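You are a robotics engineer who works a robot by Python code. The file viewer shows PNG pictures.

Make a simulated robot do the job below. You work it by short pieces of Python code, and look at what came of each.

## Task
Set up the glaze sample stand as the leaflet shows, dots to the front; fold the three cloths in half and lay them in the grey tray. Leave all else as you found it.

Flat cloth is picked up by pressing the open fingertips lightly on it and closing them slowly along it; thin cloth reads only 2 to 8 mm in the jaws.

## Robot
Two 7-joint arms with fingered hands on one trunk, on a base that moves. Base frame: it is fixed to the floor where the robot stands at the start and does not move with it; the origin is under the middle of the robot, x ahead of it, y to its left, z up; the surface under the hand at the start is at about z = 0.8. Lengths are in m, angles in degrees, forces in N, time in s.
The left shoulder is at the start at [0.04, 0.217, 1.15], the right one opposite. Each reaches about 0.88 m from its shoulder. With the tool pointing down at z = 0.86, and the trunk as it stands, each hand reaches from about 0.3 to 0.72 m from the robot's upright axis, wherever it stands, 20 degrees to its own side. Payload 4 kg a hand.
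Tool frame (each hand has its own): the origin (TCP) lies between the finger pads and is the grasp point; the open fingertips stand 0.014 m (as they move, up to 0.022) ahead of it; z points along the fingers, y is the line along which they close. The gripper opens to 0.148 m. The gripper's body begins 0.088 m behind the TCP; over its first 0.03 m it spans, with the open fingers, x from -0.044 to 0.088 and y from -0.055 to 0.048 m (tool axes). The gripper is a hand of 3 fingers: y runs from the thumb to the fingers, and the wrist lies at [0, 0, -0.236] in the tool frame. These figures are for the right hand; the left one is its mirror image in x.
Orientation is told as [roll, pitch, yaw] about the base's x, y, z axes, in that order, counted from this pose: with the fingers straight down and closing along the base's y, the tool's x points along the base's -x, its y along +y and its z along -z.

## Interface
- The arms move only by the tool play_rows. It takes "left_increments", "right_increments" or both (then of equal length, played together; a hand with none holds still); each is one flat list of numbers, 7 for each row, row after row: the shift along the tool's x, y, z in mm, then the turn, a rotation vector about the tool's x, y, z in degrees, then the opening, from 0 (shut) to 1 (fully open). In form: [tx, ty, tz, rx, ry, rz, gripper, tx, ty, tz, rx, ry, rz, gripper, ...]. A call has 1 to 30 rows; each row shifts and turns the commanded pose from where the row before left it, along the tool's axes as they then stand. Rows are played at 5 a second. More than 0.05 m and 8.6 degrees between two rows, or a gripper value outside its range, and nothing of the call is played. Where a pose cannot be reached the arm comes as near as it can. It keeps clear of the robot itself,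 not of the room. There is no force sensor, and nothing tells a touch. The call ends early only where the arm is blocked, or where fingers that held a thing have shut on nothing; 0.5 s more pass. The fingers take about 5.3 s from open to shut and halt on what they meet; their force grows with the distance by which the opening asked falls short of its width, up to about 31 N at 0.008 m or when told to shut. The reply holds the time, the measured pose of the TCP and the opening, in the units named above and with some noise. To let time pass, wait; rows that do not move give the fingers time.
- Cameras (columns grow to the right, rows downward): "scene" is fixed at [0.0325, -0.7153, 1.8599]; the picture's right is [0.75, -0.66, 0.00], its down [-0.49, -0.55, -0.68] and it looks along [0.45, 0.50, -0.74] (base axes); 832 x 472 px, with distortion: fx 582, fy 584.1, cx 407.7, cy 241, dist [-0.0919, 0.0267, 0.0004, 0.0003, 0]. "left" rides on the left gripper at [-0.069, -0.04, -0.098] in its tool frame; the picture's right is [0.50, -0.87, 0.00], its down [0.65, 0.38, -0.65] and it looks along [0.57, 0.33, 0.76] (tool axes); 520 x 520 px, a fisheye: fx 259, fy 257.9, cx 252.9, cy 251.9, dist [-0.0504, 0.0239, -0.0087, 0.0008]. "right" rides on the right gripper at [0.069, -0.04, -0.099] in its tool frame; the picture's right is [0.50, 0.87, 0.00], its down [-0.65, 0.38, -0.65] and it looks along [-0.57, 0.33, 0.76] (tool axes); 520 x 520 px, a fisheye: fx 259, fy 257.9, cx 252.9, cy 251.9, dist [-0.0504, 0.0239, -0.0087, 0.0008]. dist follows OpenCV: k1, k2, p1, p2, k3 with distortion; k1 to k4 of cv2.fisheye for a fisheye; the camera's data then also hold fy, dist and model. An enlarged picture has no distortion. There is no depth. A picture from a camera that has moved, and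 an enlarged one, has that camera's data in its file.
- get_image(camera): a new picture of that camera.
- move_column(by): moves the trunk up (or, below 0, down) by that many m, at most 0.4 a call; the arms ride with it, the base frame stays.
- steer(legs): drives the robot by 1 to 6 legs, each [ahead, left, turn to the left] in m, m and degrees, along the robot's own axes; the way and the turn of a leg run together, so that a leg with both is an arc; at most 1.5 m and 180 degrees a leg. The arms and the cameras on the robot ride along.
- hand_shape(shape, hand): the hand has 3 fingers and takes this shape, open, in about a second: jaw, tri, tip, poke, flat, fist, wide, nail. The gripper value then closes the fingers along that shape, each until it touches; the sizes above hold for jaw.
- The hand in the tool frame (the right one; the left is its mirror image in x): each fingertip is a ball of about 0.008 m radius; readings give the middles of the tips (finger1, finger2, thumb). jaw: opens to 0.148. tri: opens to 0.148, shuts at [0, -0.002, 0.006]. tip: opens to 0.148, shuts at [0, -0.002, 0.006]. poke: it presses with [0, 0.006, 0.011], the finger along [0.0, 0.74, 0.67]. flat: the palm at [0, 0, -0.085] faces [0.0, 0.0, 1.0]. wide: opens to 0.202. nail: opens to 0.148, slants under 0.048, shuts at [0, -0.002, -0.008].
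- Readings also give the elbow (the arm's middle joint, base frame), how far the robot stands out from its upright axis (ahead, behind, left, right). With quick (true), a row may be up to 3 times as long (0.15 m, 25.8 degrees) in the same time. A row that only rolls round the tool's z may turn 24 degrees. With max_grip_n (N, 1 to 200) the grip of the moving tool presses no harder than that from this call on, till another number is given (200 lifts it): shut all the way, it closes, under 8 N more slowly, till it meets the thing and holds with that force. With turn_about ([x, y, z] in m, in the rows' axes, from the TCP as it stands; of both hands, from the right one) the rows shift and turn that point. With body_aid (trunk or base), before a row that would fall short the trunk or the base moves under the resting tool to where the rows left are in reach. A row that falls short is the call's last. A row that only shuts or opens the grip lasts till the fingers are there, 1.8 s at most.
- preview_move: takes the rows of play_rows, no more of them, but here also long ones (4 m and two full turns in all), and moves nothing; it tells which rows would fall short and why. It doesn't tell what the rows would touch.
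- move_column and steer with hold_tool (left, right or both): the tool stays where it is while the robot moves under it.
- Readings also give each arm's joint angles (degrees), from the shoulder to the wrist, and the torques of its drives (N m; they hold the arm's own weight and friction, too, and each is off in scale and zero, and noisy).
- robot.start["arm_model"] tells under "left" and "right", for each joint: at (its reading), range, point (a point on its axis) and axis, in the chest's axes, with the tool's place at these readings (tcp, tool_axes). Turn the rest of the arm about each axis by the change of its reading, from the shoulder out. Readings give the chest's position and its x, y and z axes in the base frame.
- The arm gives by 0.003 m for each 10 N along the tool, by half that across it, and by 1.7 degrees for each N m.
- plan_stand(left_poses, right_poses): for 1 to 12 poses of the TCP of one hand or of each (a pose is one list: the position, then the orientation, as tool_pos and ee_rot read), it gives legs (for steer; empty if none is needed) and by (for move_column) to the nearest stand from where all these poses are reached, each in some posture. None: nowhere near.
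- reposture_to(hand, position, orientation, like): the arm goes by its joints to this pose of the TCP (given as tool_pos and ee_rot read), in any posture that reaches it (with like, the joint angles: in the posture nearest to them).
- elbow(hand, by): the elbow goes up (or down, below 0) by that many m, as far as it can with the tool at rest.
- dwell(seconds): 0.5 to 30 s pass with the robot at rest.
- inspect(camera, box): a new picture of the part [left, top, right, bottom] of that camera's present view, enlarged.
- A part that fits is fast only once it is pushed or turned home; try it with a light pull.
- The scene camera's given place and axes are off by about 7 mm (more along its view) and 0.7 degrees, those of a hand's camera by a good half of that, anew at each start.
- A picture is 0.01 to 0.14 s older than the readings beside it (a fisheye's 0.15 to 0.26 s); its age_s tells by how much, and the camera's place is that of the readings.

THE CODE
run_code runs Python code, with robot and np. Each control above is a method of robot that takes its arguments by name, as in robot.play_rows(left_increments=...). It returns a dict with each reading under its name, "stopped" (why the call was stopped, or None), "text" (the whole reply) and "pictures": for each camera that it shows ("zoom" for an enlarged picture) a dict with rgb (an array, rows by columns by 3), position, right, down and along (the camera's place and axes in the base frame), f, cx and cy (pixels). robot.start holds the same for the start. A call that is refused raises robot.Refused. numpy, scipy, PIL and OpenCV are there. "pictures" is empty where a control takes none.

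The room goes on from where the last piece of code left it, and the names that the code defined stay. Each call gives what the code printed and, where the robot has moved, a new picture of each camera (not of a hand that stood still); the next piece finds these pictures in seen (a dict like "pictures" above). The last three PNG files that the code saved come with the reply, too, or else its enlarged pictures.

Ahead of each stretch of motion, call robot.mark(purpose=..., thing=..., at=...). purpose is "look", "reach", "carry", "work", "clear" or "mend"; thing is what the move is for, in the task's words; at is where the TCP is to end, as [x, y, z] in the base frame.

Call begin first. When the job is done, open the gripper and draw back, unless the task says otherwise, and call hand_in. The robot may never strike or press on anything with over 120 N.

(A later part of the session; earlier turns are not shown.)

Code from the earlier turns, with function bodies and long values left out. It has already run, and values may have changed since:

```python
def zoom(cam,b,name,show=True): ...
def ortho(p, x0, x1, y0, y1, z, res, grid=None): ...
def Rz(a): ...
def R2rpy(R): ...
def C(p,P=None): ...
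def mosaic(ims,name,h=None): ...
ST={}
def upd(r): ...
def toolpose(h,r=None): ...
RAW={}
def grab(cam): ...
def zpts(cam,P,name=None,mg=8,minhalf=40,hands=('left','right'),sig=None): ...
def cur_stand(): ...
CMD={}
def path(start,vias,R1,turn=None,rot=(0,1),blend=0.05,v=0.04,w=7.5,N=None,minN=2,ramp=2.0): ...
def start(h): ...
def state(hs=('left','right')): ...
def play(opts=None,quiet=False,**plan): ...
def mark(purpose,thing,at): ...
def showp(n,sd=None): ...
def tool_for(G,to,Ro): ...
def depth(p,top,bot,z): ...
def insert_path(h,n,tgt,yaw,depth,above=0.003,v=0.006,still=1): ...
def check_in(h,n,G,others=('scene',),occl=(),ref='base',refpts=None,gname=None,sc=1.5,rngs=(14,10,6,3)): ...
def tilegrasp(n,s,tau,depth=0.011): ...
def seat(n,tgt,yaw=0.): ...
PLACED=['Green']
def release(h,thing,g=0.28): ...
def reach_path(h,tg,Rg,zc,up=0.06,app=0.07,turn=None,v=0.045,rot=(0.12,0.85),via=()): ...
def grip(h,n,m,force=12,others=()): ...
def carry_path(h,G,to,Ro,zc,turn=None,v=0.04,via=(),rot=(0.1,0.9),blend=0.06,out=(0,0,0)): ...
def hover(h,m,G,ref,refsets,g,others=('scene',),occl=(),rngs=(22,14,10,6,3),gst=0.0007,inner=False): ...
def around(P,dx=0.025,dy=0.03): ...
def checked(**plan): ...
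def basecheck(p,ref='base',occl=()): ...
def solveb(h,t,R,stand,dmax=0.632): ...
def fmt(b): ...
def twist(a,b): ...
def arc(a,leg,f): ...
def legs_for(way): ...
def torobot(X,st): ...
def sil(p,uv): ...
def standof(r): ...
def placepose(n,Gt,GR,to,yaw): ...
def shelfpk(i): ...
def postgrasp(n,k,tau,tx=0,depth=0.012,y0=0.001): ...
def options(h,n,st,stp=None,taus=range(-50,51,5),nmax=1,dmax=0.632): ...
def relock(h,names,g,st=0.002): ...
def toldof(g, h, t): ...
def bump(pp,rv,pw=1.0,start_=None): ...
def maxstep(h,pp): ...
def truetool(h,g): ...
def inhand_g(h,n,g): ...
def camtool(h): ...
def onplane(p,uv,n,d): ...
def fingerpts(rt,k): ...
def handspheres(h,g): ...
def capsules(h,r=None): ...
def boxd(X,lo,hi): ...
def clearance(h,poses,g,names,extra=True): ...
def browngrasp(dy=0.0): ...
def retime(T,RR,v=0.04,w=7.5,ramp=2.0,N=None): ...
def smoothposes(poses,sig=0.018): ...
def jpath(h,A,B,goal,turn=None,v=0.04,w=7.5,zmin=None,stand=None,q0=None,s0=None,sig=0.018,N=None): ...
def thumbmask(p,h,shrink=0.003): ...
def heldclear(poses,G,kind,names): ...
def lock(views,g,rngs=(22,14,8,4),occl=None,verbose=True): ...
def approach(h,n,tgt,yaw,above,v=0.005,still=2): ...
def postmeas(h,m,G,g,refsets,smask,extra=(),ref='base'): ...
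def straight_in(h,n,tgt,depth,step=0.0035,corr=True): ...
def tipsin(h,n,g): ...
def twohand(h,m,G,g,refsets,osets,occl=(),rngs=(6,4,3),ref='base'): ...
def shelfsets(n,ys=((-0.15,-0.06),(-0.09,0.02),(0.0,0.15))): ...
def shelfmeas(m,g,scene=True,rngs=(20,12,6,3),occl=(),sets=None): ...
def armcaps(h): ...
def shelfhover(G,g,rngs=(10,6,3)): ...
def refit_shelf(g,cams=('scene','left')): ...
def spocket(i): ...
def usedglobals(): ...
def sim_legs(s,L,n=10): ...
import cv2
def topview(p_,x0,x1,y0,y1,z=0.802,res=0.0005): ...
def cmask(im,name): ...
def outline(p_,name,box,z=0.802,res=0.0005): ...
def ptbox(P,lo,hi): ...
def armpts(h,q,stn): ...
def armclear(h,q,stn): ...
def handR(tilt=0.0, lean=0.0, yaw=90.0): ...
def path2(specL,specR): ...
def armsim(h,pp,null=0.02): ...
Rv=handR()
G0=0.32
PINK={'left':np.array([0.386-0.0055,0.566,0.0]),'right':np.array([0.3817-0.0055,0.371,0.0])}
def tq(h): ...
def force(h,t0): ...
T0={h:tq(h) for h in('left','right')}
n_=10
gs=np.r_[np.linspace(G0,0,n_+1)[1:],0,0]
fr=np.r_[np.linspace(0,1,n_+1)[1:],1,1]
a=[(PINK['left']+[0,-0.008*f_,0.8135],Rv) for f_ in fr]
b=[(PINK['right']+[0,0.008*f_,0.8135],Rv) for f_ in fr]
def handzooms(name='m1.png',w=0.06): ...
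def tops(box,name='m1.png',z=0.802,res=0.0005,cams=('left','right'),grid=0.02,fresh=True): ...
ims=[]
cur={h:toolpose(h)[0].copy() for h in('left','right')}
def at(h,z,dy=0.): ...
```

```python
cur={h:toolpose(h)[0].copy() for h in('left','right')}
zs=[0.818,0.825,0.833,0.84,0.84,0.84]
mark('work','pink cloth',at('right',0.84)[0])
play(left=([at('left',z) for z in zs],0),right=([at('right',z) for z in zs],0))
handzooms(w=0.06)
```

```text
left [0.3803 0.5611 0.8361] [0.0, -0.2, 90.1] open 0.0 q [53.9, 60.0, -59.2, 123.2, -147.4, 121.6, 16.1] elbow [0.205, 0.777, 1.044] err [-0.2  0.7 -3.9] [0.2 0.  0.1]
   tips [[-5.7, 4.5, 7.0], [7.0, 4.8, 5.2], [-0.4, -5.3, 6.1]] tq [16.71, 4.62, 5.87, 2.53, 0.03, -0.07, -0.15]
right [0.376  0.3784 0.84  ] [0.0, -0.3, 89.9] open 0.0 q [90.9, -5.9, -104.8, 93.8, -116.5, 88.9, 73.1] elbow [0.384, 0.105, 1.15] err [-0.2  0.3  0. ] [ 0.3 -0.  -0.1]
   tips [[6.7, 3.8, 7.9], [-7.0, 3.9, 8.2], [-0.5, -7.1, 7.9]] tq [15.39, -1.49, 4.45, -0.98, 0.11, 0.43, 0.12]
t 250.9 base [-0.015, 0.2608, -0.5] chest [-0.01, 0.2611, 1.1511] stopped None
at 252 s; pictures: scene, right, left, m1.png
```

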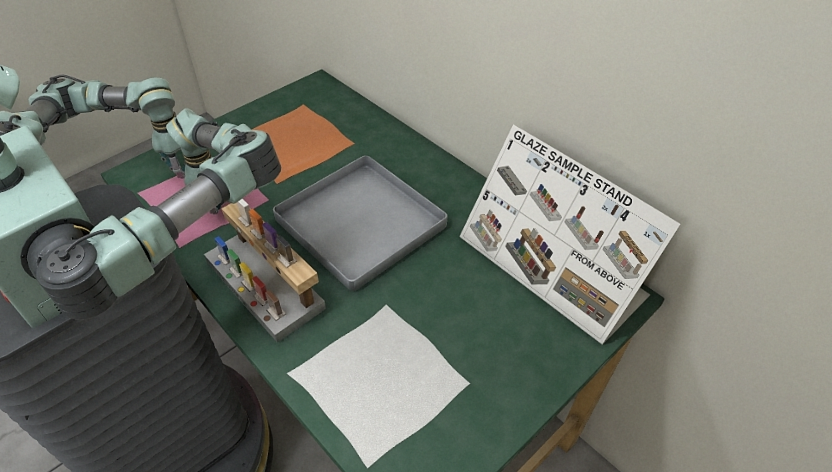

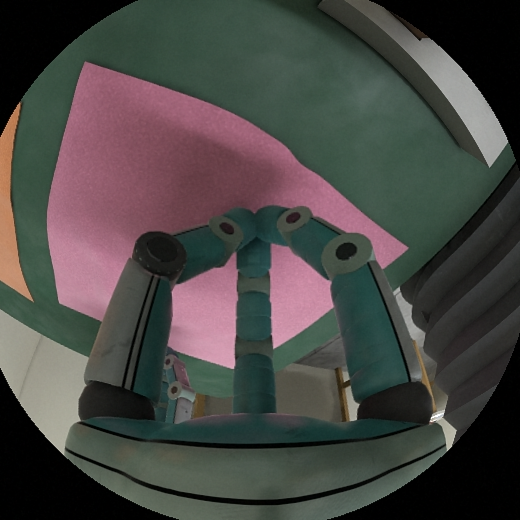

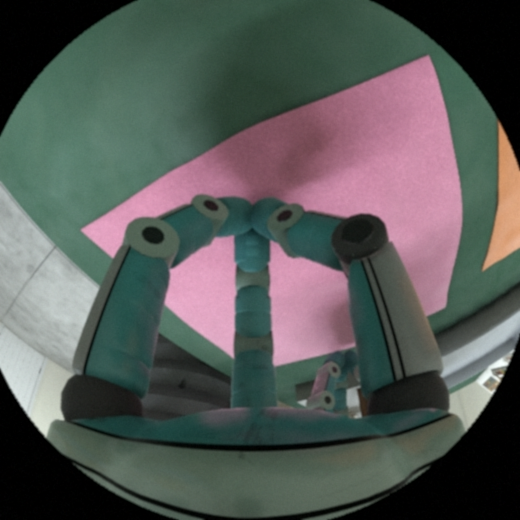

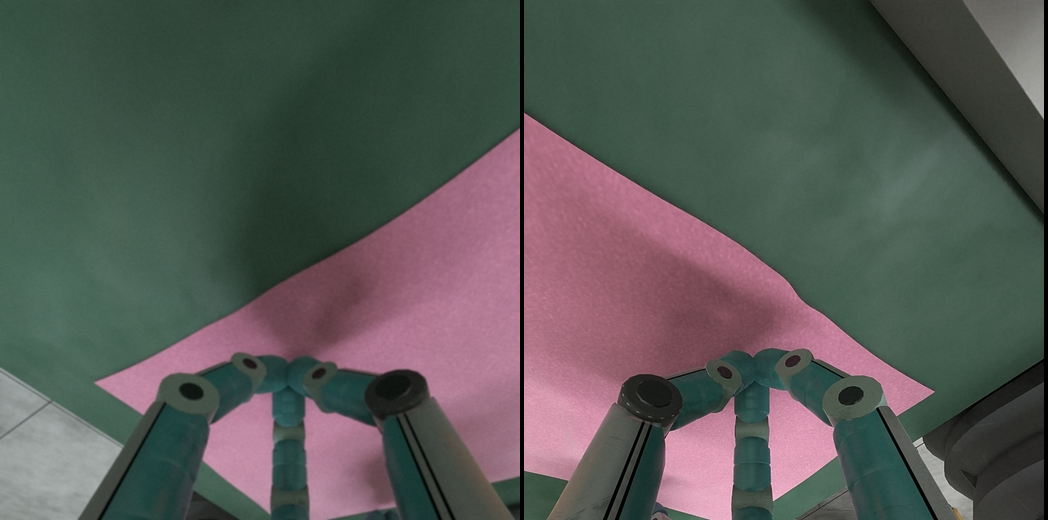

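```python
im=tops((0.22,0.55,0.31,0.64),'m2.png')
def rtip(g): return 0.008+0.074*g
YAW={'left':60.,'right':120.};SG={'left':1,'right':-1}
def pinchpose(h,M,g,z,ang=0.,lift=1.5,tilt=0.):
    # M: middle of the two working tips (x,y); the third tip points outward and is lifted a little
    R=Rz(np.radians(ang))@handR(tilt,-SG[h]*lift,YAW[h]);u=Rz(np.radians(ang))@np.array([0,SG[h],0.])
    third=R@np.array([-SG[h]*0.866,0.5,0]);t=np.array([M[0],M[1],z])+third*rtip(g)/2
    return t,R
G0=0.44
M={'left':np.array([0.3875,0.599-0.017]),'right':np.array([0.383,0.3385+0.018])}
for h in M:
    t,R=pinchpose(h,M[h],G0,0.815);r_=rtip(G0)
    tips=[t+R@np.array([sx*0.866*r_,0.5*r_,0.006]) for sx in(1,-1)]+[t+R@np.array([0,-r_,0.006])]
    print(h,np.round(t,4),np.round(R2rpy(R),1),np.round(tips,4).tolist())
    print(clearance(h,[pinchpose(h,M[h],G0,z) for z in(0.814,0.83,0.84)],G0,PLACED+['base']),solveb(h,t,R,cur_stand()) and fmt(solveb(h,t,R,cur_stand())))
```

```text
left [0.3875 0.6023 0.8155] [ 0.8 -1.3 60. ] [[0.3524, 0.5822, 0.809], [0.3875, 0.643, 0.8106], [0.4226, 0.5822, 0.809]]
{} 0.067 d0.39 [78, 66, -94, 117, -132, 96, -5]
right [0.383  0.3362 0.8155] [  0.8   1.3 120. ] [[0.383, 0.2955, 0.8106], [0.3479, 0.3563, 0.809], [0.4181, 0.3563, 0.809]]
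{'Shelf': 10, 'base': 11, 'PostB': 15} 0.056 d0.48 [88, -1, -106, 96, -121, 90, 41]
at 254 s; pictures: m2.png
```

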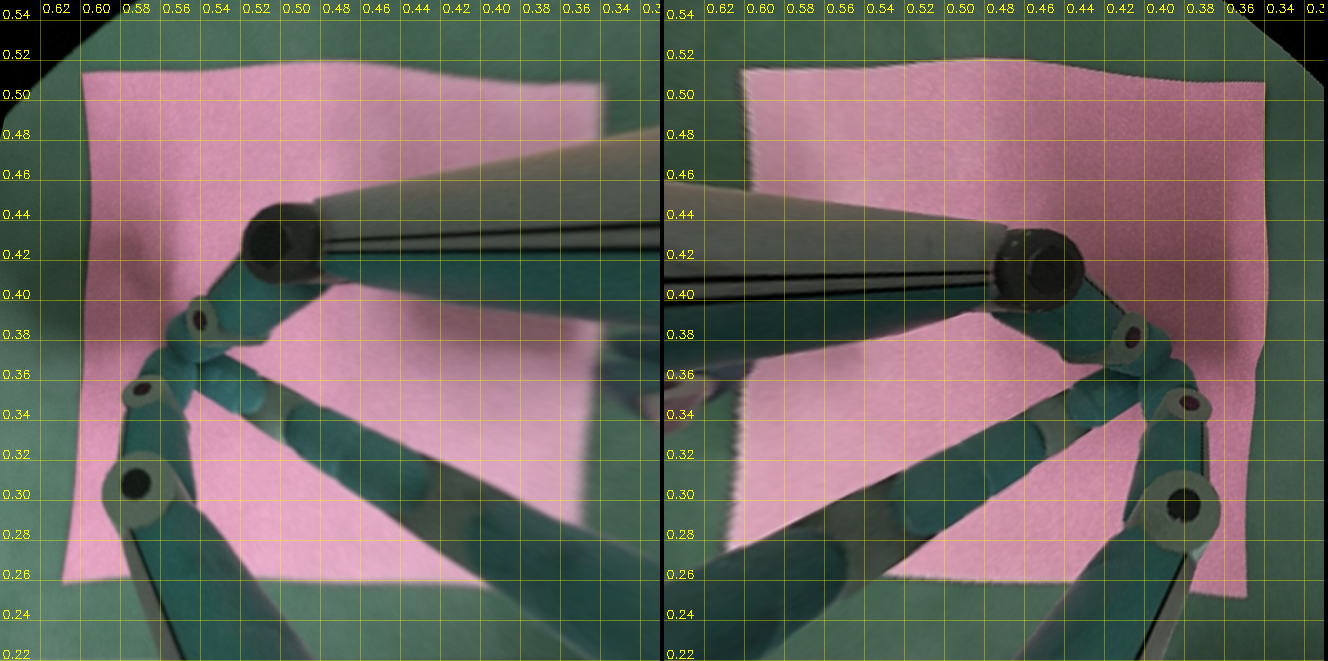

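```python
state()
M={'left':np.array([0.3875,0.580]),'right':np.array([0.383,0.359])}
sp={}
for h in M:
    t,R=pinchpose(h,M[h],G0,0.822);sp[h]=dict(start=start(h),vias=[t+[0,0,0.008],t],R1=R,v=0.012,w=4.0,blend=0.008,ramp=1.0,N=10)
a,b=path(**sp['left']),path(**sp['right'])
a+=[a[-1]]*3;b+=[b[-1]]*3
print(len(a),len(b),clearance('right',b,G0,PLACED+['base']),armsim('right',b,0.0));checked(left=(a,G0),right=(b,G0))
mark('mend','pink cloth',pinchpose('right',M['right'],G0,0.8145)[0])
play(left=(a,G0),right=(b,G0))
T0={h:tq(h) for h in('left','right')}
zs=[0.819,0.816,0.8143,0.8143]
play(left=([pinchpose('left',M['left'],G0,z) for z in zs],G0),right=([pinchpose('right',M['right'],G0,z) for z in zs],G0))
for h in('left','right'): print(h,np.round(force(h,T0[h]),1))
handzooms(w=0.06)
```

```text
left [0.3803 0.5611 0.8361] [0.0, -0.2, 90.1] open 0.0 q [53.9, 60.0, -59.2, 123.2, -147.4, 121.6, 16.1] elbow [0.205, 0.777, 1.044] err [-0.2  0.7 -3.9] [0.2 0.  0.1]
   tips [[-5.7, 4.5, 7.0], [7.0, 4.8, 5.2], [-0.4, -5.3, 6.1]] tq [16.71, 4.62, 5.87, 2.53, 0.03, -0.07, -0.15]
right [0.376  0.3784 0.84  ] [0.0, -0.3, 89.9] open 0.0 q [90.9, -5.9, -104.8, 93.8, -116.5, 88.9, 73.1] elbow [0.384, 0.105, 1.15] err [-0.2  0.3  0. ] [ 0.3 -0.  -0.1]
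   tips [[6.7, 3.8, 7.9], [-7.0, 3.9, 8.2], [-0.5, -7.1, 7.9]] tq [15.39, -1.49, 4.45, -0.98, 0.11, 0.43, 0.12]
t 250.9 base [-0.015, 0.2608, -0.5] chest [-0.01, 0.2611, 1.1511] stopped None
13 13 {'base': 15, 'Shelf': 17, 'PostB': 18} (np.float64(0.061), array([0.387, 0.083, 1.156]))
sim left: margin 20 selfclear 0.195 err 0.0000 q [  77.   66.  -92.  118. -132.   98.   -6.]
sim right: margin 17 selfclear 0.088 err 0.0000 q [  91.   -2. -109.   96. -115.   85.   43.]
preview 13 rows: every row is in reach
left fingertips at the last pose, as now bent (base frame): [[0.388, 0.609, 0.813], [0.38, 0.598, 0.813], [0.394, 0.597, 0.813]]
right fingertips at the last pose, as now bent (base frame): [[0.383, 0.331, 0.816], [0.376, 0.343, 0.816], [0.389, 0.342, 0.817]]
left [0.3872 0.6009 0.8189] [0.7, -1.4, 60.2] open 0.0651 q [56.0, 64.7, -65.3, 119.0, -143.4, 112.4, -15.0] elbow [0.187, 0.792, 1.061] err [-0.3  0.6 -3.6] [ 0.06 -0.09  0.21]
   tips [[-36.5, 20.7, 6.5], [34.5, 21.2, 5.8], [0.2, -41.4, 5.8]] tq [16.8, 4.84, 6.3, 2.69, 0.02, -0.05, -0.06]
right [0.3831 0.3388 0.8229] [0.5, 1.0, 119.7] open 0.0648 q [92.6, -2.0, -110.1, 97.6, -114.4, 83.9, 44.7] elbow [0.388, 0.08, 1.158] err [0.1 0.1 0.4] [ 0.38 -0.07 -0.3 ]
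   tips [[35.8, 21.2, 5.7], [-34.4, 21.2, 6.5], [-0.7, -40.8, 5.9]] tq [15.93, -1.1, 4.5, -0.88, 0.11, 0.42, 0.04]
t 256.4 base [-0.015, 0.2608, -0.5] chest [-0.01, 0.2611, 1.1511] stopped None
left [0.3874 0.6002 0.8153] [0.6, -1.2, 60.3] open 0.0655 q [55.4, 64.5, -65.3, 118.3, -143.3, 111.6, -15.0] elbow [0.187, 0.791, 1.059] err [-0.1 -0.1  0.5] [-0.16 -0.08  0.31]
   tips [[-36.5, 20.7, 6.5], [35.1, 21.2, 5.4], [0.1, -40.1, 5.9]] tq [11.29, 3.98, 3.72, 1.09, -0.18, -0.37, -0.2]
right [0.3821 0.3388 0.8164] [0.5, 1.0, 119.7] open 0.0648 q [91.8, -2.2, -110.6, 97.1, -114.8, 83.4, 44.8] elbow [0.388, 0.08, 1.153] err [-0.9  0.1  1.6] [ 0.38 -0.07 -0.3 ]
   tips [[35.8, 21.2, 5.7], [-35.4, 20.2, 5.9], [-0.7, -40.8, 5.9]] tq [14.2, -1.47, 3.77, -1.82, -0.02, 0.35, 0.05]
t 257.3 base [-0.015, 0.2609, -0.5] chest [-0.0112, 0.2605, 1.1512] stopped None
left [-1.7 -0.6 14.7]
right [-1.4 -2.1  5.7]
at 257 s; pictures: scene, right, left, m1.png
```

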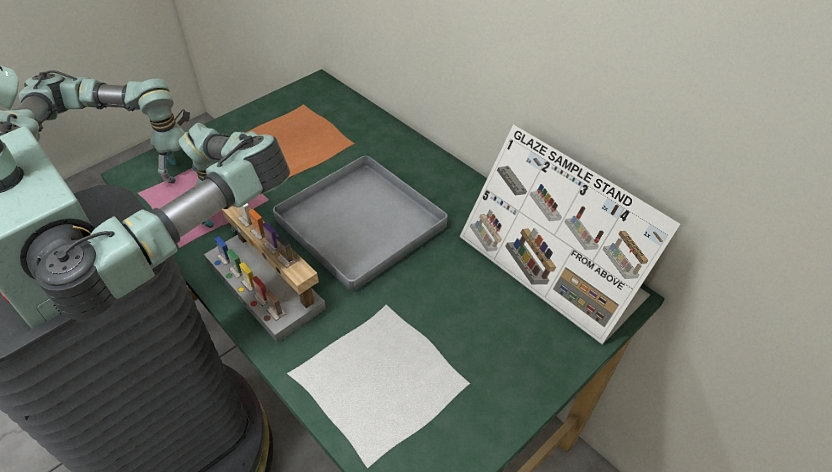

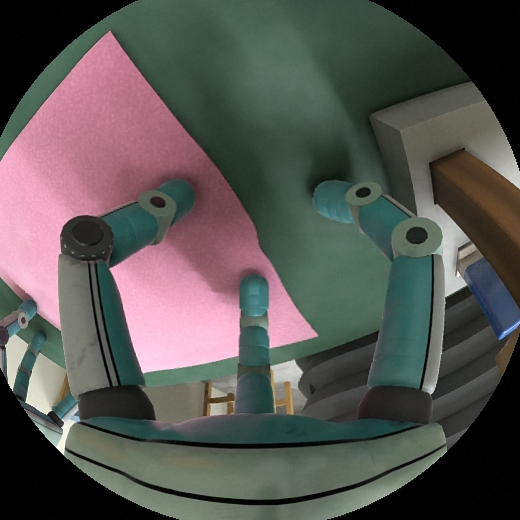

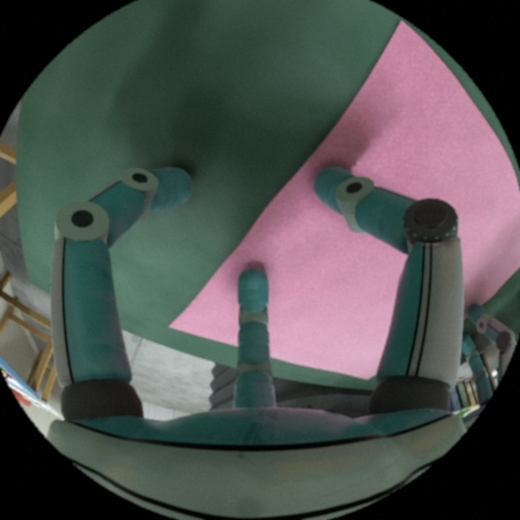

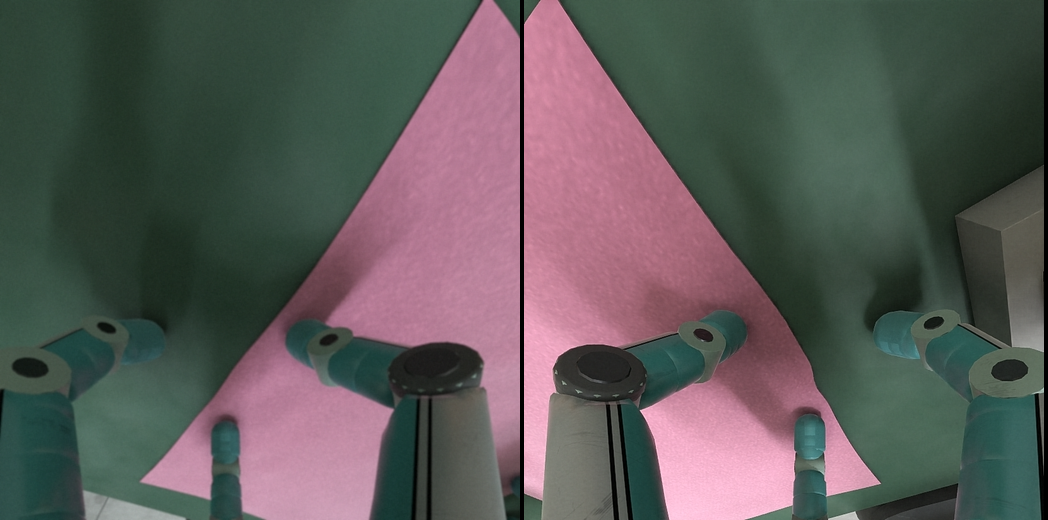

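```python
t,R=CMD['left'];CMD['left']=(t-[0,0,0.0037],R)
zp_=0.8143
play(left=([pinchpose('left',M['left'],G0,zp_)],G0),right=([pinchpose('right',M['right'],G0,zp_)],G0),quiet=True)
print([np.round(force(h,T0[h]),1) for h in('left','right')])
g1=0.24;gg=np.r_[np.linspace(G0,g1,6)[1:],g1,g1]
mark('work','pink cloth',pinchpose('right',M['right'],0,zp_)[0])
play(dict(max_grip_n=25),left=([pinchpose('left',M['left'],g,zp_) for g in gg],g1),right=([pinchpose('right',M['right'],g,zp_) for g in gg],g1))
print([np.round(force(h,T0[h]),1) for h in('left','right')])
_=tops((0.22,0.55,0.31,0.64),'m2.png')
handzooms(w=0.045)
```

```text
[array([-0.4, -0.2,  3.3]), array([-1. ,  1.3,  2.4])]
STOPPED time: 258.9
left_tool_pos: [0.3866, 0.5937, 0.8148]
left_ee_rot: [0.7, -1.4, 60.3]
left_opening: 0.0794
left_shape: jaw
left_fingertips: [[-0.0187, 0.01, 0.0056], [0.0195, 0.011, 0.0053], [-0.0001, -0.0219, 0.0054]]
left_joint angles: [55.7, 63.7, -65.7, 119.3, -144.2, 112.5, -13.8]
left_joint torques: [17.11, 3.75, 5.86, 2.49, -0.06, -0.23, -0.12]
left_elbow: [0.191, 0.789, 1.057]
right_tool_pos: [0.3829, 0.3452, 0.8153]
right_ee_rot: [0.5, 1.4, 119.7]
right_opening: 0.0788
right_shape: jaw
right_fingertips: [[0.0166, 0.0089, 0.0038], [-0.0167, 0.0088, 0.0036], [0.0007, -0.0213, 0.0044]]
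right_joint angles: [91.7, -3.4, -110.6, 96.0, -114.8, 83.7, 44.8]
right_joint torques: [15.69, -1.77, 4.71, -1.18, 0.3, 0.41, 0.03]
right_elbow: [0.387, 0.088, 1.152]
left joints allow a turn about the tool's z of: [170.0, -200.0]
right joints allow a turn about the tool's z of: [160.0, -220.0]
trunk travel left (down, up): [-0.322, 0.183]
robot x, y, heading: [-0.0149, 0.2609, -0.5]
stands out: [0.49, 0.28, 0.61, 0.28]
chest position: [-0.0102, 0.261, 1.1511]
chest axes: [[1.0, -0.0092, -0.0038], [0.0092, 1.0, -0.002], [0.0039, 0.0019, 1.0]]
stopped in row 6 (right hand): the held thing left the tool; the commanded pose is now the measured one
left [0.3866 0.5937 0.8148] [0.7, -1.4, 60.3] open 0.0794 q [55.7, 63.7, -65.7, 119.3, -144.2, 112.5, -13.8] elbow [0.191, 0.789, 1.057]
   tips [[-18.7, 10.0, 5.6], [19.5, 11.0, 5.3], [-0.1, -21.9, 5.4]] tq [17.11, 3.75, 5.86, 2.49, -0.06, -0.23, -0.12]
right [0.3829 0.3452 0.8153] [0.5, 1.4, 119.7] open 0.0788 q [91.7, -3.4, -110.6, 96.0, -114.8, 83.7, 44.8] elbow [0.387, 0.088, 1.152]
   tips [[16.6, 8.9, 3.8], [-16.7, 8.8, 3.6], [0.7, -21.3, 4.4]] tq [15.69, -1.77, 4.71, -1.18, 0.3, 0.41, 0.03]
t 258.9 base [-0.0149, 0.2609, -0.5] chest [-0.0102, 0.261, 1.1511] stopped stopped in row 6 (right hand): the held thing left the tool; the commanded pose is now the measured one
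[array([-1.7,  1.4,  1.8]), array([ 0.1, -1.3,  0.7])]
at 260 s; pictures: scene, right, left, m2.png, m1.png
```

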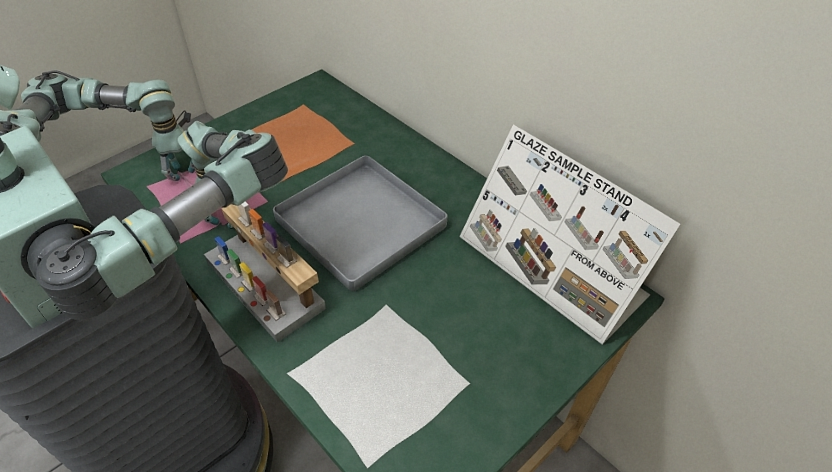

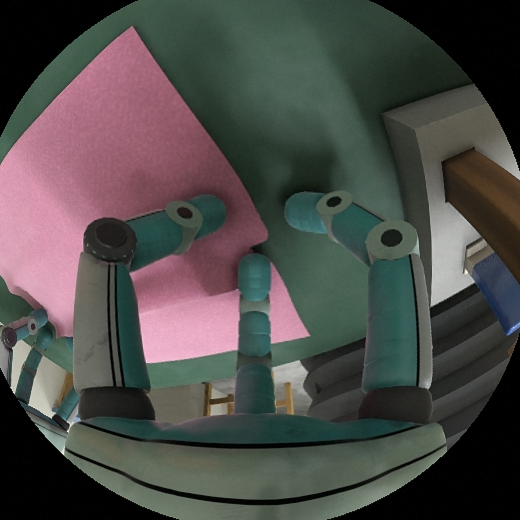

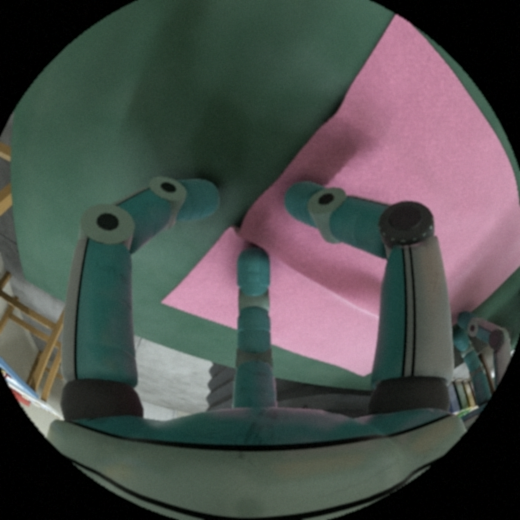

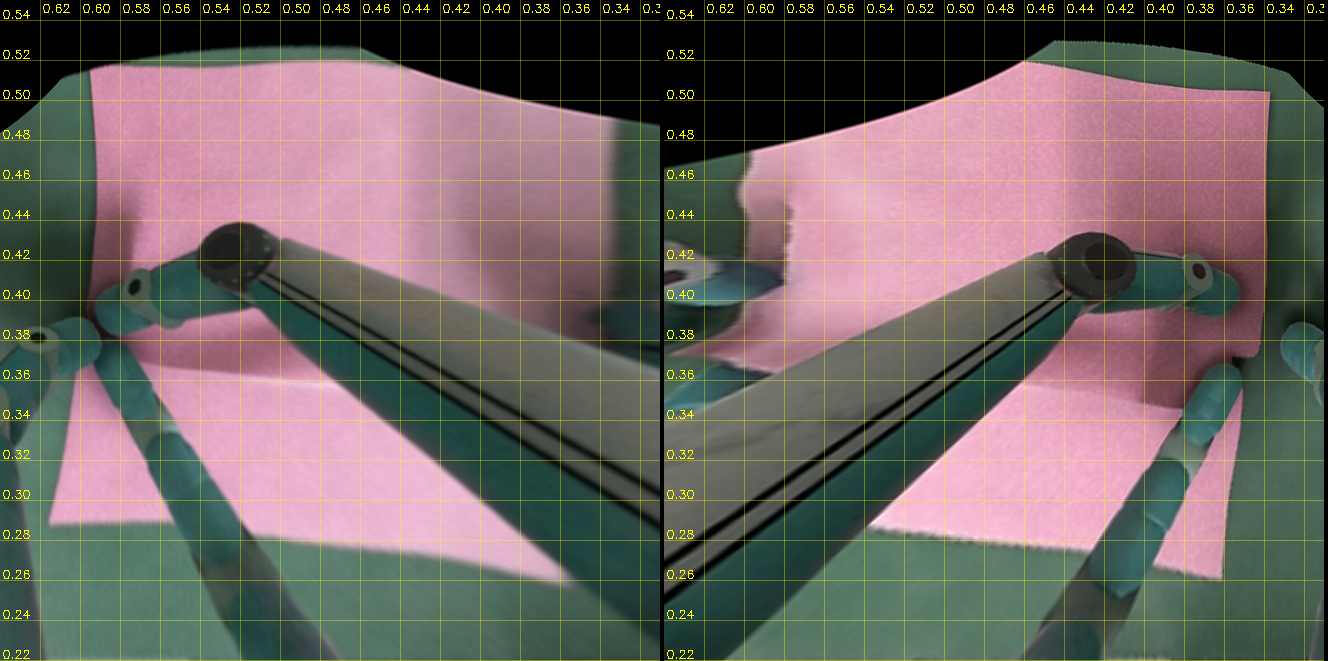

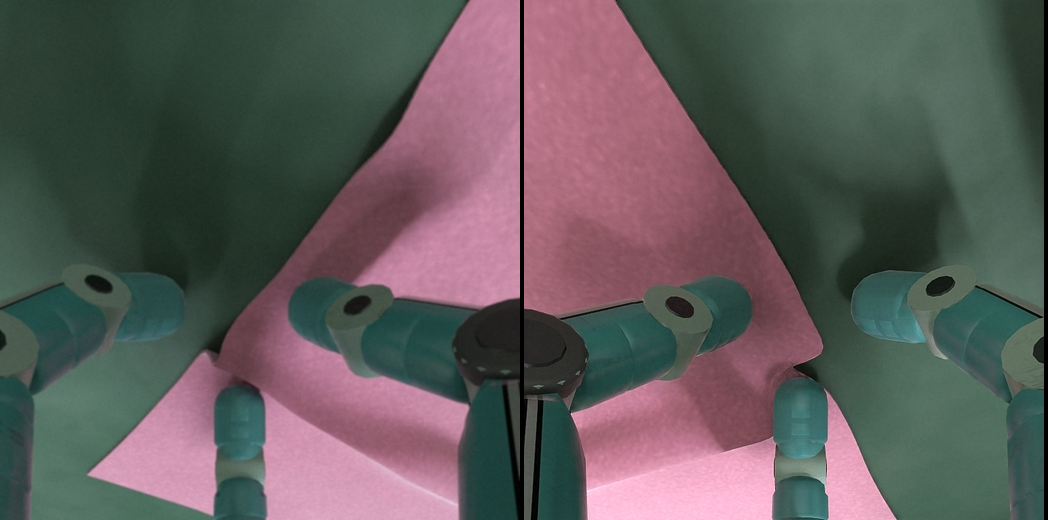

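```python
r=upd(robot.get_image(camera='scene'));print({k:r[k] for k in r if 'opening' in k or 'tips' in k or 'tool_pos' in k or k=='time'})
_=tops((0.22,0.55,0.31,0.64),'m2.png')
ims=[]
for h,o in(('left','right'),('right','left')):
    t,R=toolpose(o);pz=zpts(h,np.array([t+[dx,dy,dz] for dx in(-.07,.07) for dy in(-.03,.03) for dz in(-0.02,0.02)]));ims.append(cv2.resize(pz['rgb'],None,fx=1.4,fy=1.4,interpolation=cv2.INTER_CUBIC))
mosaic(ims,'m1.png')
_=zoom('scene',[135,150,265,250],'m3')
```

```text
{}
m3 4.65 times; it has an f, cx and cy of its own (474, 832, 3)
at 260 s; pictures: m2.png, m1.png, m3.png
```

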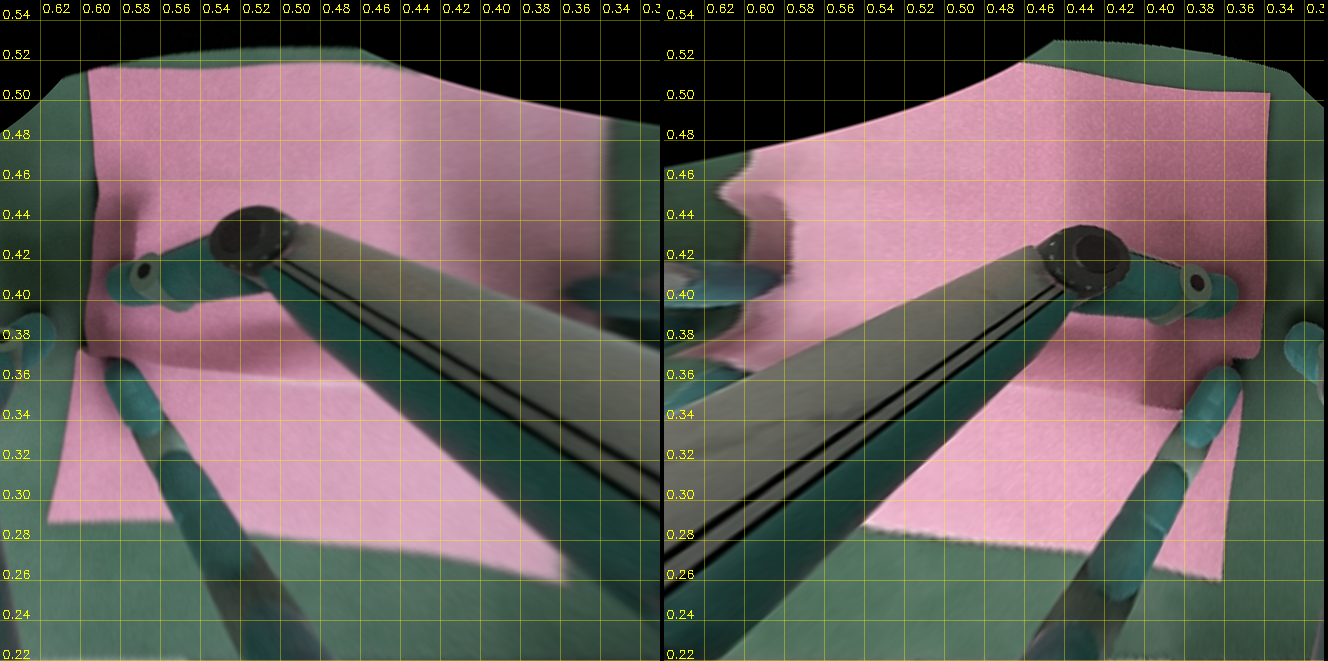

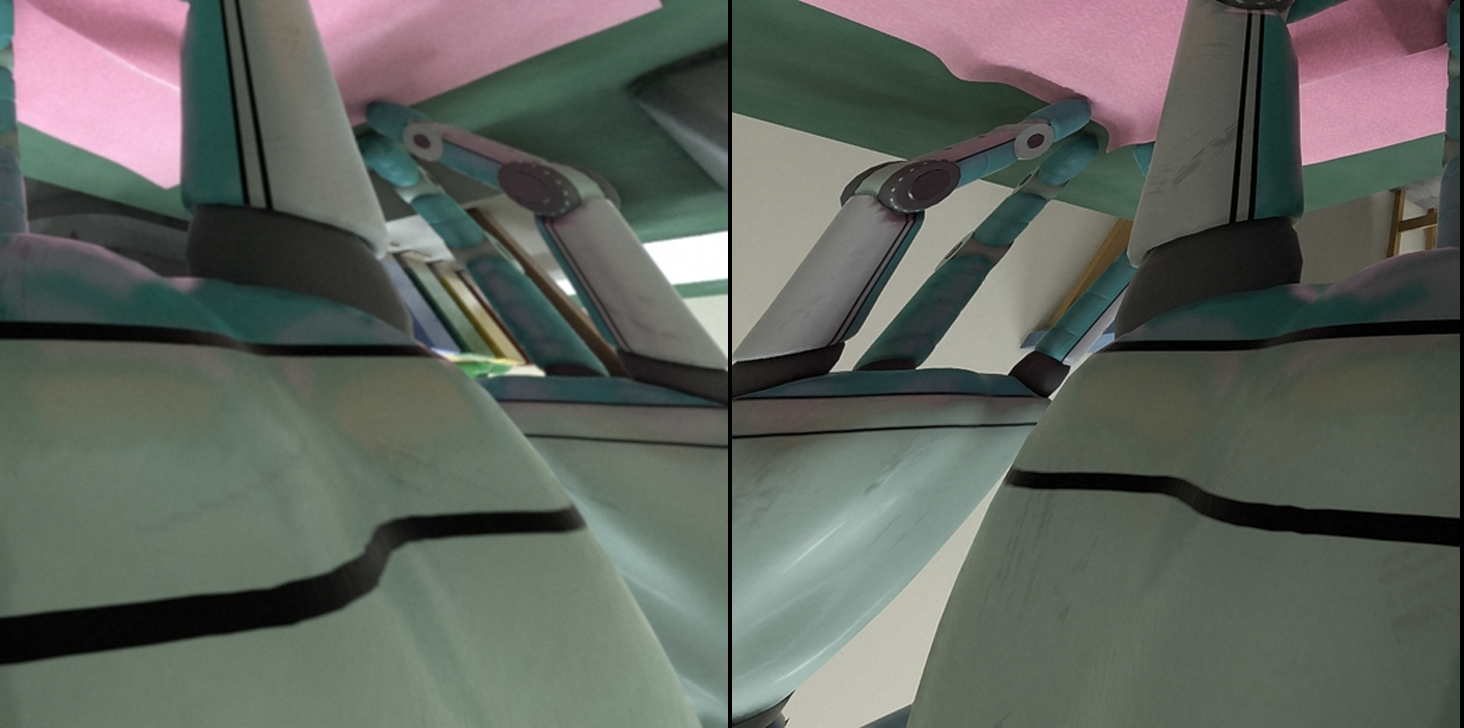

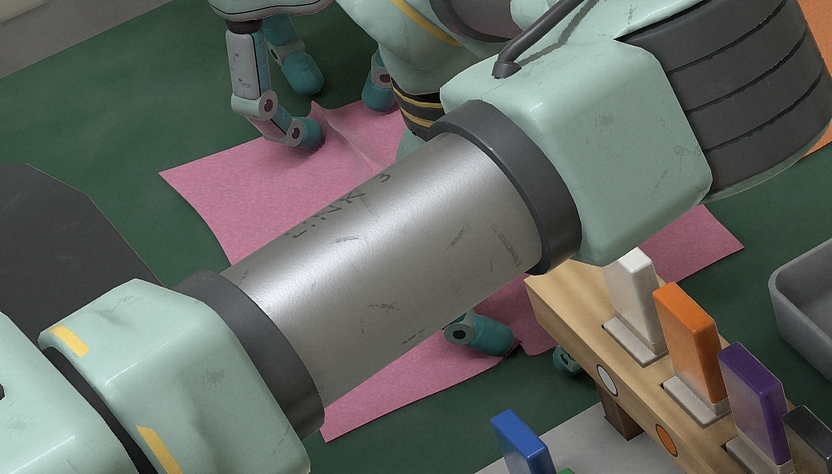

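```python
def Dof(g): return 3**.5*rtip(g)
def nearpose(h,xn,y,g,zc,tilt):
    D=Dof(g);tr=np.radians(tilt)
    return pinchpose(h,[xn+D/2*np.cos(tr)-0.006*np.sin(tr),y],g,zc+0.006*np.cos(tr)+D/2*np.sin(tr),tilt=tilt)
def tipsb(h,pose=None,g=None):
    if pose is None:
        t,R=toolpose(h);return t+np.array(ST[h+'_fingertips'])@R.T
    t,R=pose;r_=rtip(g);s=-SG[h]
    return t+np.array([[s*0.866*r_,0.5*r_,0.006],[-s*0.866*r_,0.5*r_,0.006],[0,-r_,0.006]])@R.T
CMD['left']=toolpose('left')
yl=0.581
pre=[nearpose('left',0.365,yl,0.26,0.813,1.)]+[nearpose('left',0.362,yl,g,0.8145,tl) for g,tl in zip(np.linspace(0.28,0.44,5),np.linspace(1.5,4,5))]
gs=[0.24]+[0.44]*5
dn=[nearpose('left',0.362,yl,0.44,z,4) for z in(0.8125,0.810,0.8083,0.8083)]
dr=[nearpose('left',0.362-d,yl,0.44,0.8083,4) for d in(0.002,0.006,0.011,0.016,0.021,0.025,0.027,0.027)]
print(np.round(tipsb('left'),4),np.round(tipsb('left',dn[-1],0.44),4))
mark('mend','pink cloth',dr[-1][0])
play(left=(pre+dn,gs+[0.44]*4));print(np.round(force('left',T0['left']),1),np.round(tipsb('left'),4))
if ST.get('stopped') is None and 'left' in CMD:
    play(left=(dr,0.44));print(np.round(force('left',T0['left']),1),np.round(tipsb('left'),4))
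_=tops((0.22,0.55,0.31,0.64),'m2.png')
```

```text
[[0.3872 0.615  0.8098]
 [0.3674 0.5824 0.8092]
 [0.4057 0.5831 0.8091]] [[0.397  0.642  0.8123]
 [0.362  0.5812 0.8083]
 [0.4321 0.5811 0.8132]]
left [0.3966 0.6013 0.8186] [-2.6, -3.2, 60.1] open 0.0644 q [54.7, 65.3, -64.4, 120.0, -144.9, 109.1, -13.2] elbow [0.182, 0.794, 1.06] err [-0.   0.   1.3] [-0.03  0.15  0.08]
   tips [[-35.9, 19.7, 5.5], [34.8, 20.4, 5.8], [0.4, -41.0, 6.1]] tq [14.42, 4.59, 5.72, 2.08, -0.15, -0.3, -0.16]
t 261.8 base [-0.015, 0.2608, -0.5] chest [-0.0105, 0.2605, 1.1511] stopped None
[-1.1 -0.4  5.7] [[0.3978 0.6424 0.8142]
 [0.362  0.5815 0.8099]
 [0.4323 0.5806 0.8144]]
left [0.37   0.6008 0.8181] [-2.6, -3.3, 60.1] open 0.064 q [52.3, 68.2, -63.9, 125.4, -145.0, 108.0, -9.8] elbow [0.165, 0.803, 1.064] err [ 0.4 -0.5  0.8] [0.06 0.1  0.08]
   tips [[-35.9, 19.7, 5.5], [34.1, 20.1, 5.5], [0.4, -41.0, 6.1]] tq [11.23, 5.91, 4.64, 2.48, 0.63, 0.28, -0.23]
t 264.0 base [-0.015, 0.2608, -0.5] chest [-0.0103, 0.2605, 1.1511] stopped None
[ 3.9 -2.1  8. ] [[0.3712 0.6419 0.8138]
 [0.336  0.5815 0.8097]
 [0.4057 0.5801 0.8139]]
at 264 s; pictures: scene, left, m2.png
```

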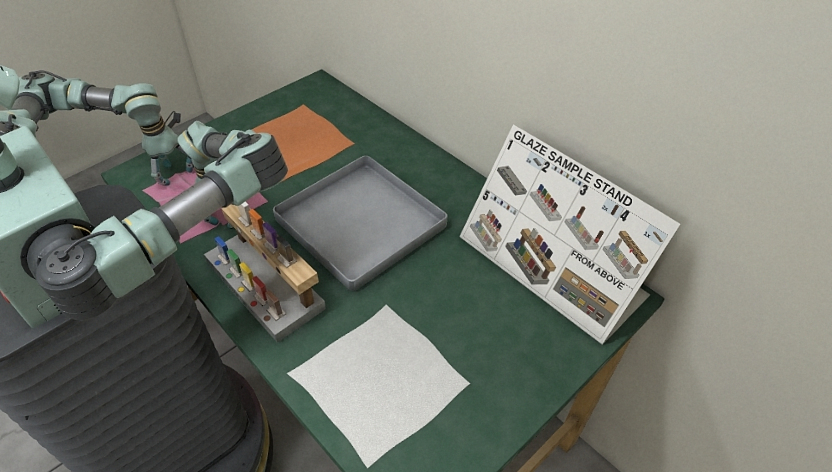

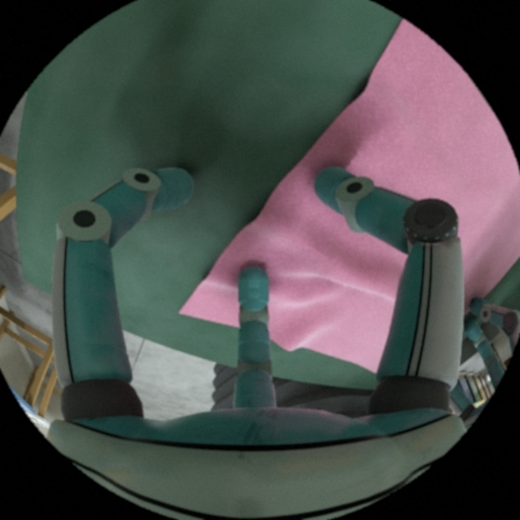

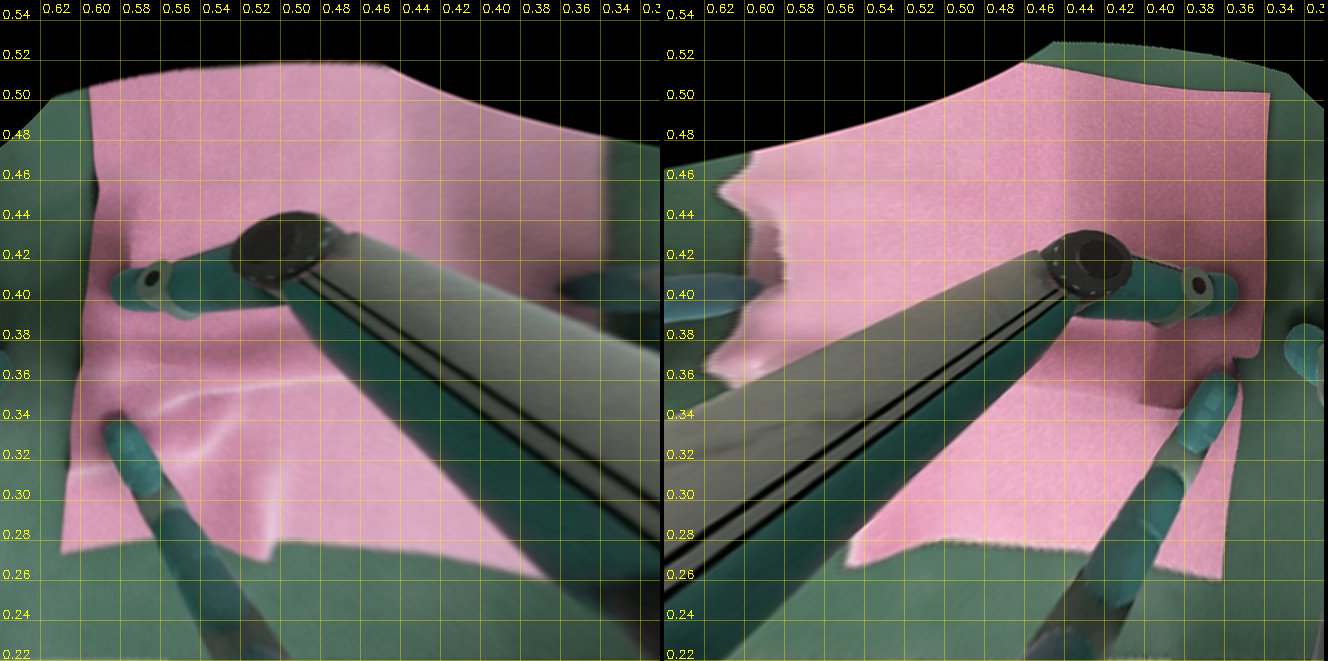

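```python
import re
def runrows(a,b,ga,gb,opts=None,maxn=6):
    i=0
    for _ in range(maxn):
        play(opts,quiet=True,left=(a[i:],ga[i:]),right=(b[i:],gb[i:]))
        s=ST.get('stopped')
        if not s: return True
        k=int(re.search(r'row (\d+)',s).group(1));print('>>',s,np.round([ST['left_opening'],ST['right_opening']],4))
        if 'held thing' not in s: return False
        CMD['left']=a[min(i+k-1,len(a)-1)];CMD['right']=toolpose('right');i+=k
        if i>=len(a): i=len(a)-1
    return False
M={'left':np.array([0.390,0.581]),'right':np.array([0.383,0.359])}
ta,Ra=start('left');gl0=0.30
t1,R1=pinchpose('left',M['left'],gl0,0.8145)
pp=path((ta,Ra),[ta+[0,0,0.012],t1+[0,0,0.013],t1+[0,0,0.003]],R1,v=0.01,w=3,blend=0.006,ramp=1.0)+[(t1,R1)]*2
mark('mend','pink cloth',t1)
play(left=(pp,np.r_[[0.44]*2,[gl0]*(len(pp)-2)]),quiet=True)
CMD['right']=toolpose('right')
play(right=([pinchpose('right',M['right'],0.24,0.8143)]*2,0.24),quiet=True)
print([np.round(force(h,T0[h]),1) for h in M],[np.round(tipsb(h),4).tolist() for h in M])
_=tops((0.22,0.55,0.31,0.64),'m2.png')
```

```text
[array([-0.4, -1. ,  3.6]), array([-1. , -2.8, 10.4])] [[[0.3899, 0.626, 0.8104], [0.3636, 0.582, 0.8099], [0.4145, 0.581, 0.8096]], [[0.3822, 0.3205, 0.8116], [0.3612, 0.3574, 0.81], [0.4038, 0.3585, 0.8102]]]
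at 267 s; pictures: scene, left, m2.png
```

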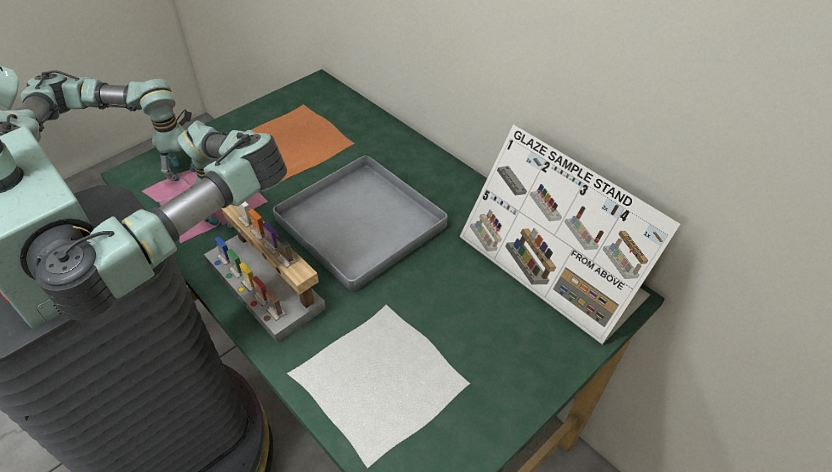

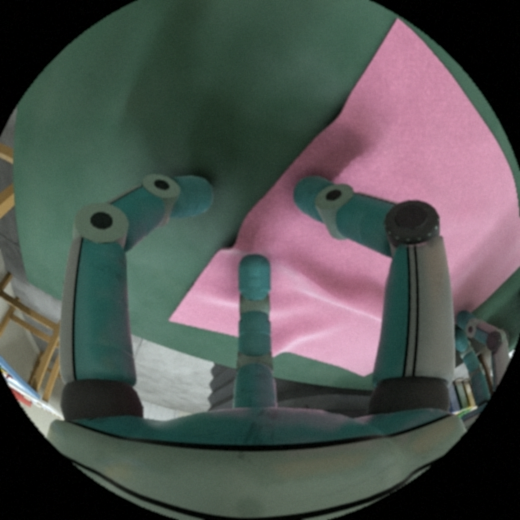

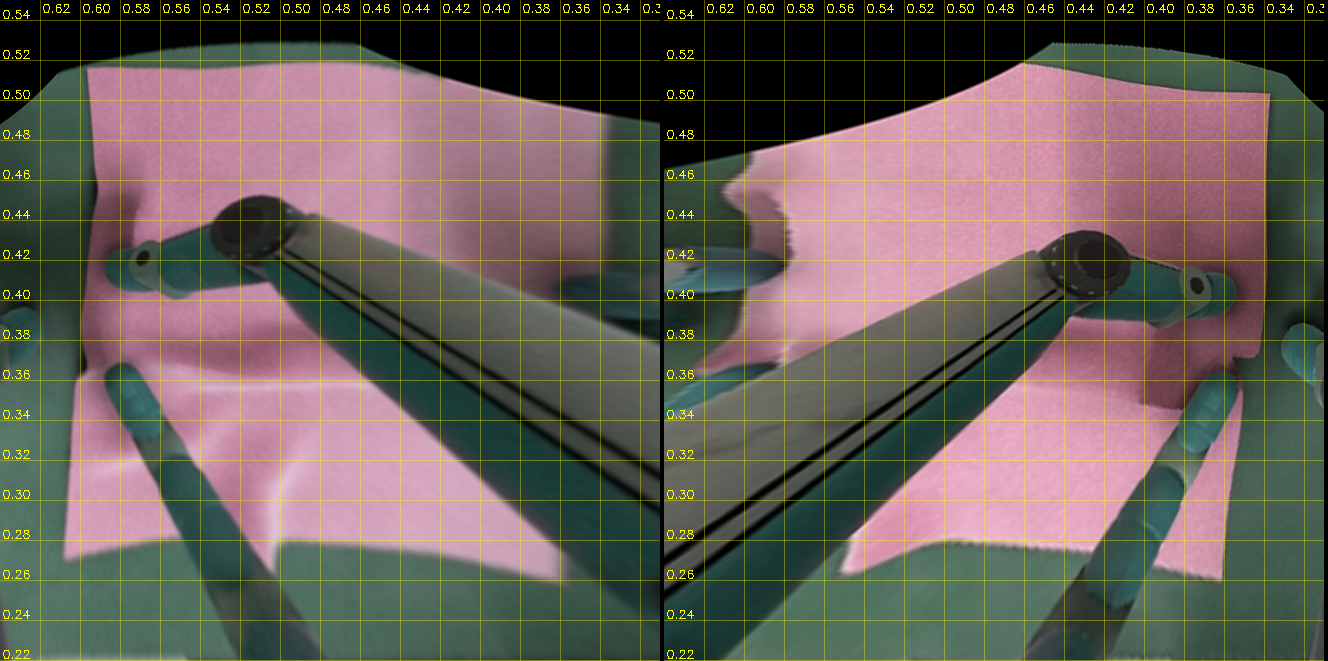

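```python
ga=np.r_[np.arange(0.30-0.022,0.09,-0.022),0,0,0,0];n_=len(ga)
gb=np.minimum(ga,0.24);gb[:2]=0.24;gb[2]=0.218;gb[3:n_-4]=0.218-0.022*np.arange(1,n_-6)
print(np.round(ga,3),np.round(gb,3))
ea=np.r_[ga[:-4],0.065,0.03,0,0];eb=np.r_[gb[:-4],0.05,0.02,0,0]
a=[pinchpose('left',M['left'],g,0.8142) for g in ea];b=[pinchpose('right',M['right'],g,0.8150) for g in eb]
mark('work','pink cloth',b[-1][0])
ok=runrows(a,b,ga,gb,dict(max_grip_n=10));state()
print([np.round(force(h,T0[h]),1) for h in M])
handzooms(w=0.04)
_=tops((0.22,0.55,0.31,0.64),'m2.png')
```

```text
[0.278 0.256 0.234 0.212 0.19  0.168 0.146 0.124 0.102 0.    0.    0.    0.   ] [0.24  0.24  0.218 0.196 0.174 0.152 0.13  0.108 0.086 0.    0.    0.    0.   ]
left [0.3899 0.5851 0.8144] [0.8, -1.4, 60.0] open 0.0115 q [56.5, 62.3, -66.4, 119.0, -144.7, 113.3, -13.4] elbow [0.199, 0.784, 1.055] err [-0.1  0.1  0.1] [ 0.11 -0.01  0.01]
   tips [[-6.2, 4.1, 2.5], [7.2, 4.6, 3.2], [-0.4, -9.2, 4.6]] tq [16.94, 4.24, 5.84, 1.97, 0.13, -0.09, -0.22]
right [0.383  0.3555 0.8139] [0.6, 1.3, 119.8] open 0.0098 q [91.4, -4.9, -110.5, 94.1, -114.4, 83.9, 44.3] elbow [0.385, 0.098, 1.15] err [ 0.   0.5 -1.2] [ 0.07 -0.13 -0.21]
   tips [[5.8, 1.9, 3.2], [-6.0, 2.6, 2.4], [-0.1, -8.6, 3.1]] tq [15.13, -1.33, 4.28, -1.41, 0.16, 0.45, 0.05]
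t 271.6 base [-0.015, 0.2609, -0.5] chest [-0.0102, 0.2611, 1.1511] stopped None
[array([-1.5,  0.4,  2. ]), array([-0.6, -1.1,  2.5])]
at 272 s; pictures: scene, right, left, m1.png, m2.png
```

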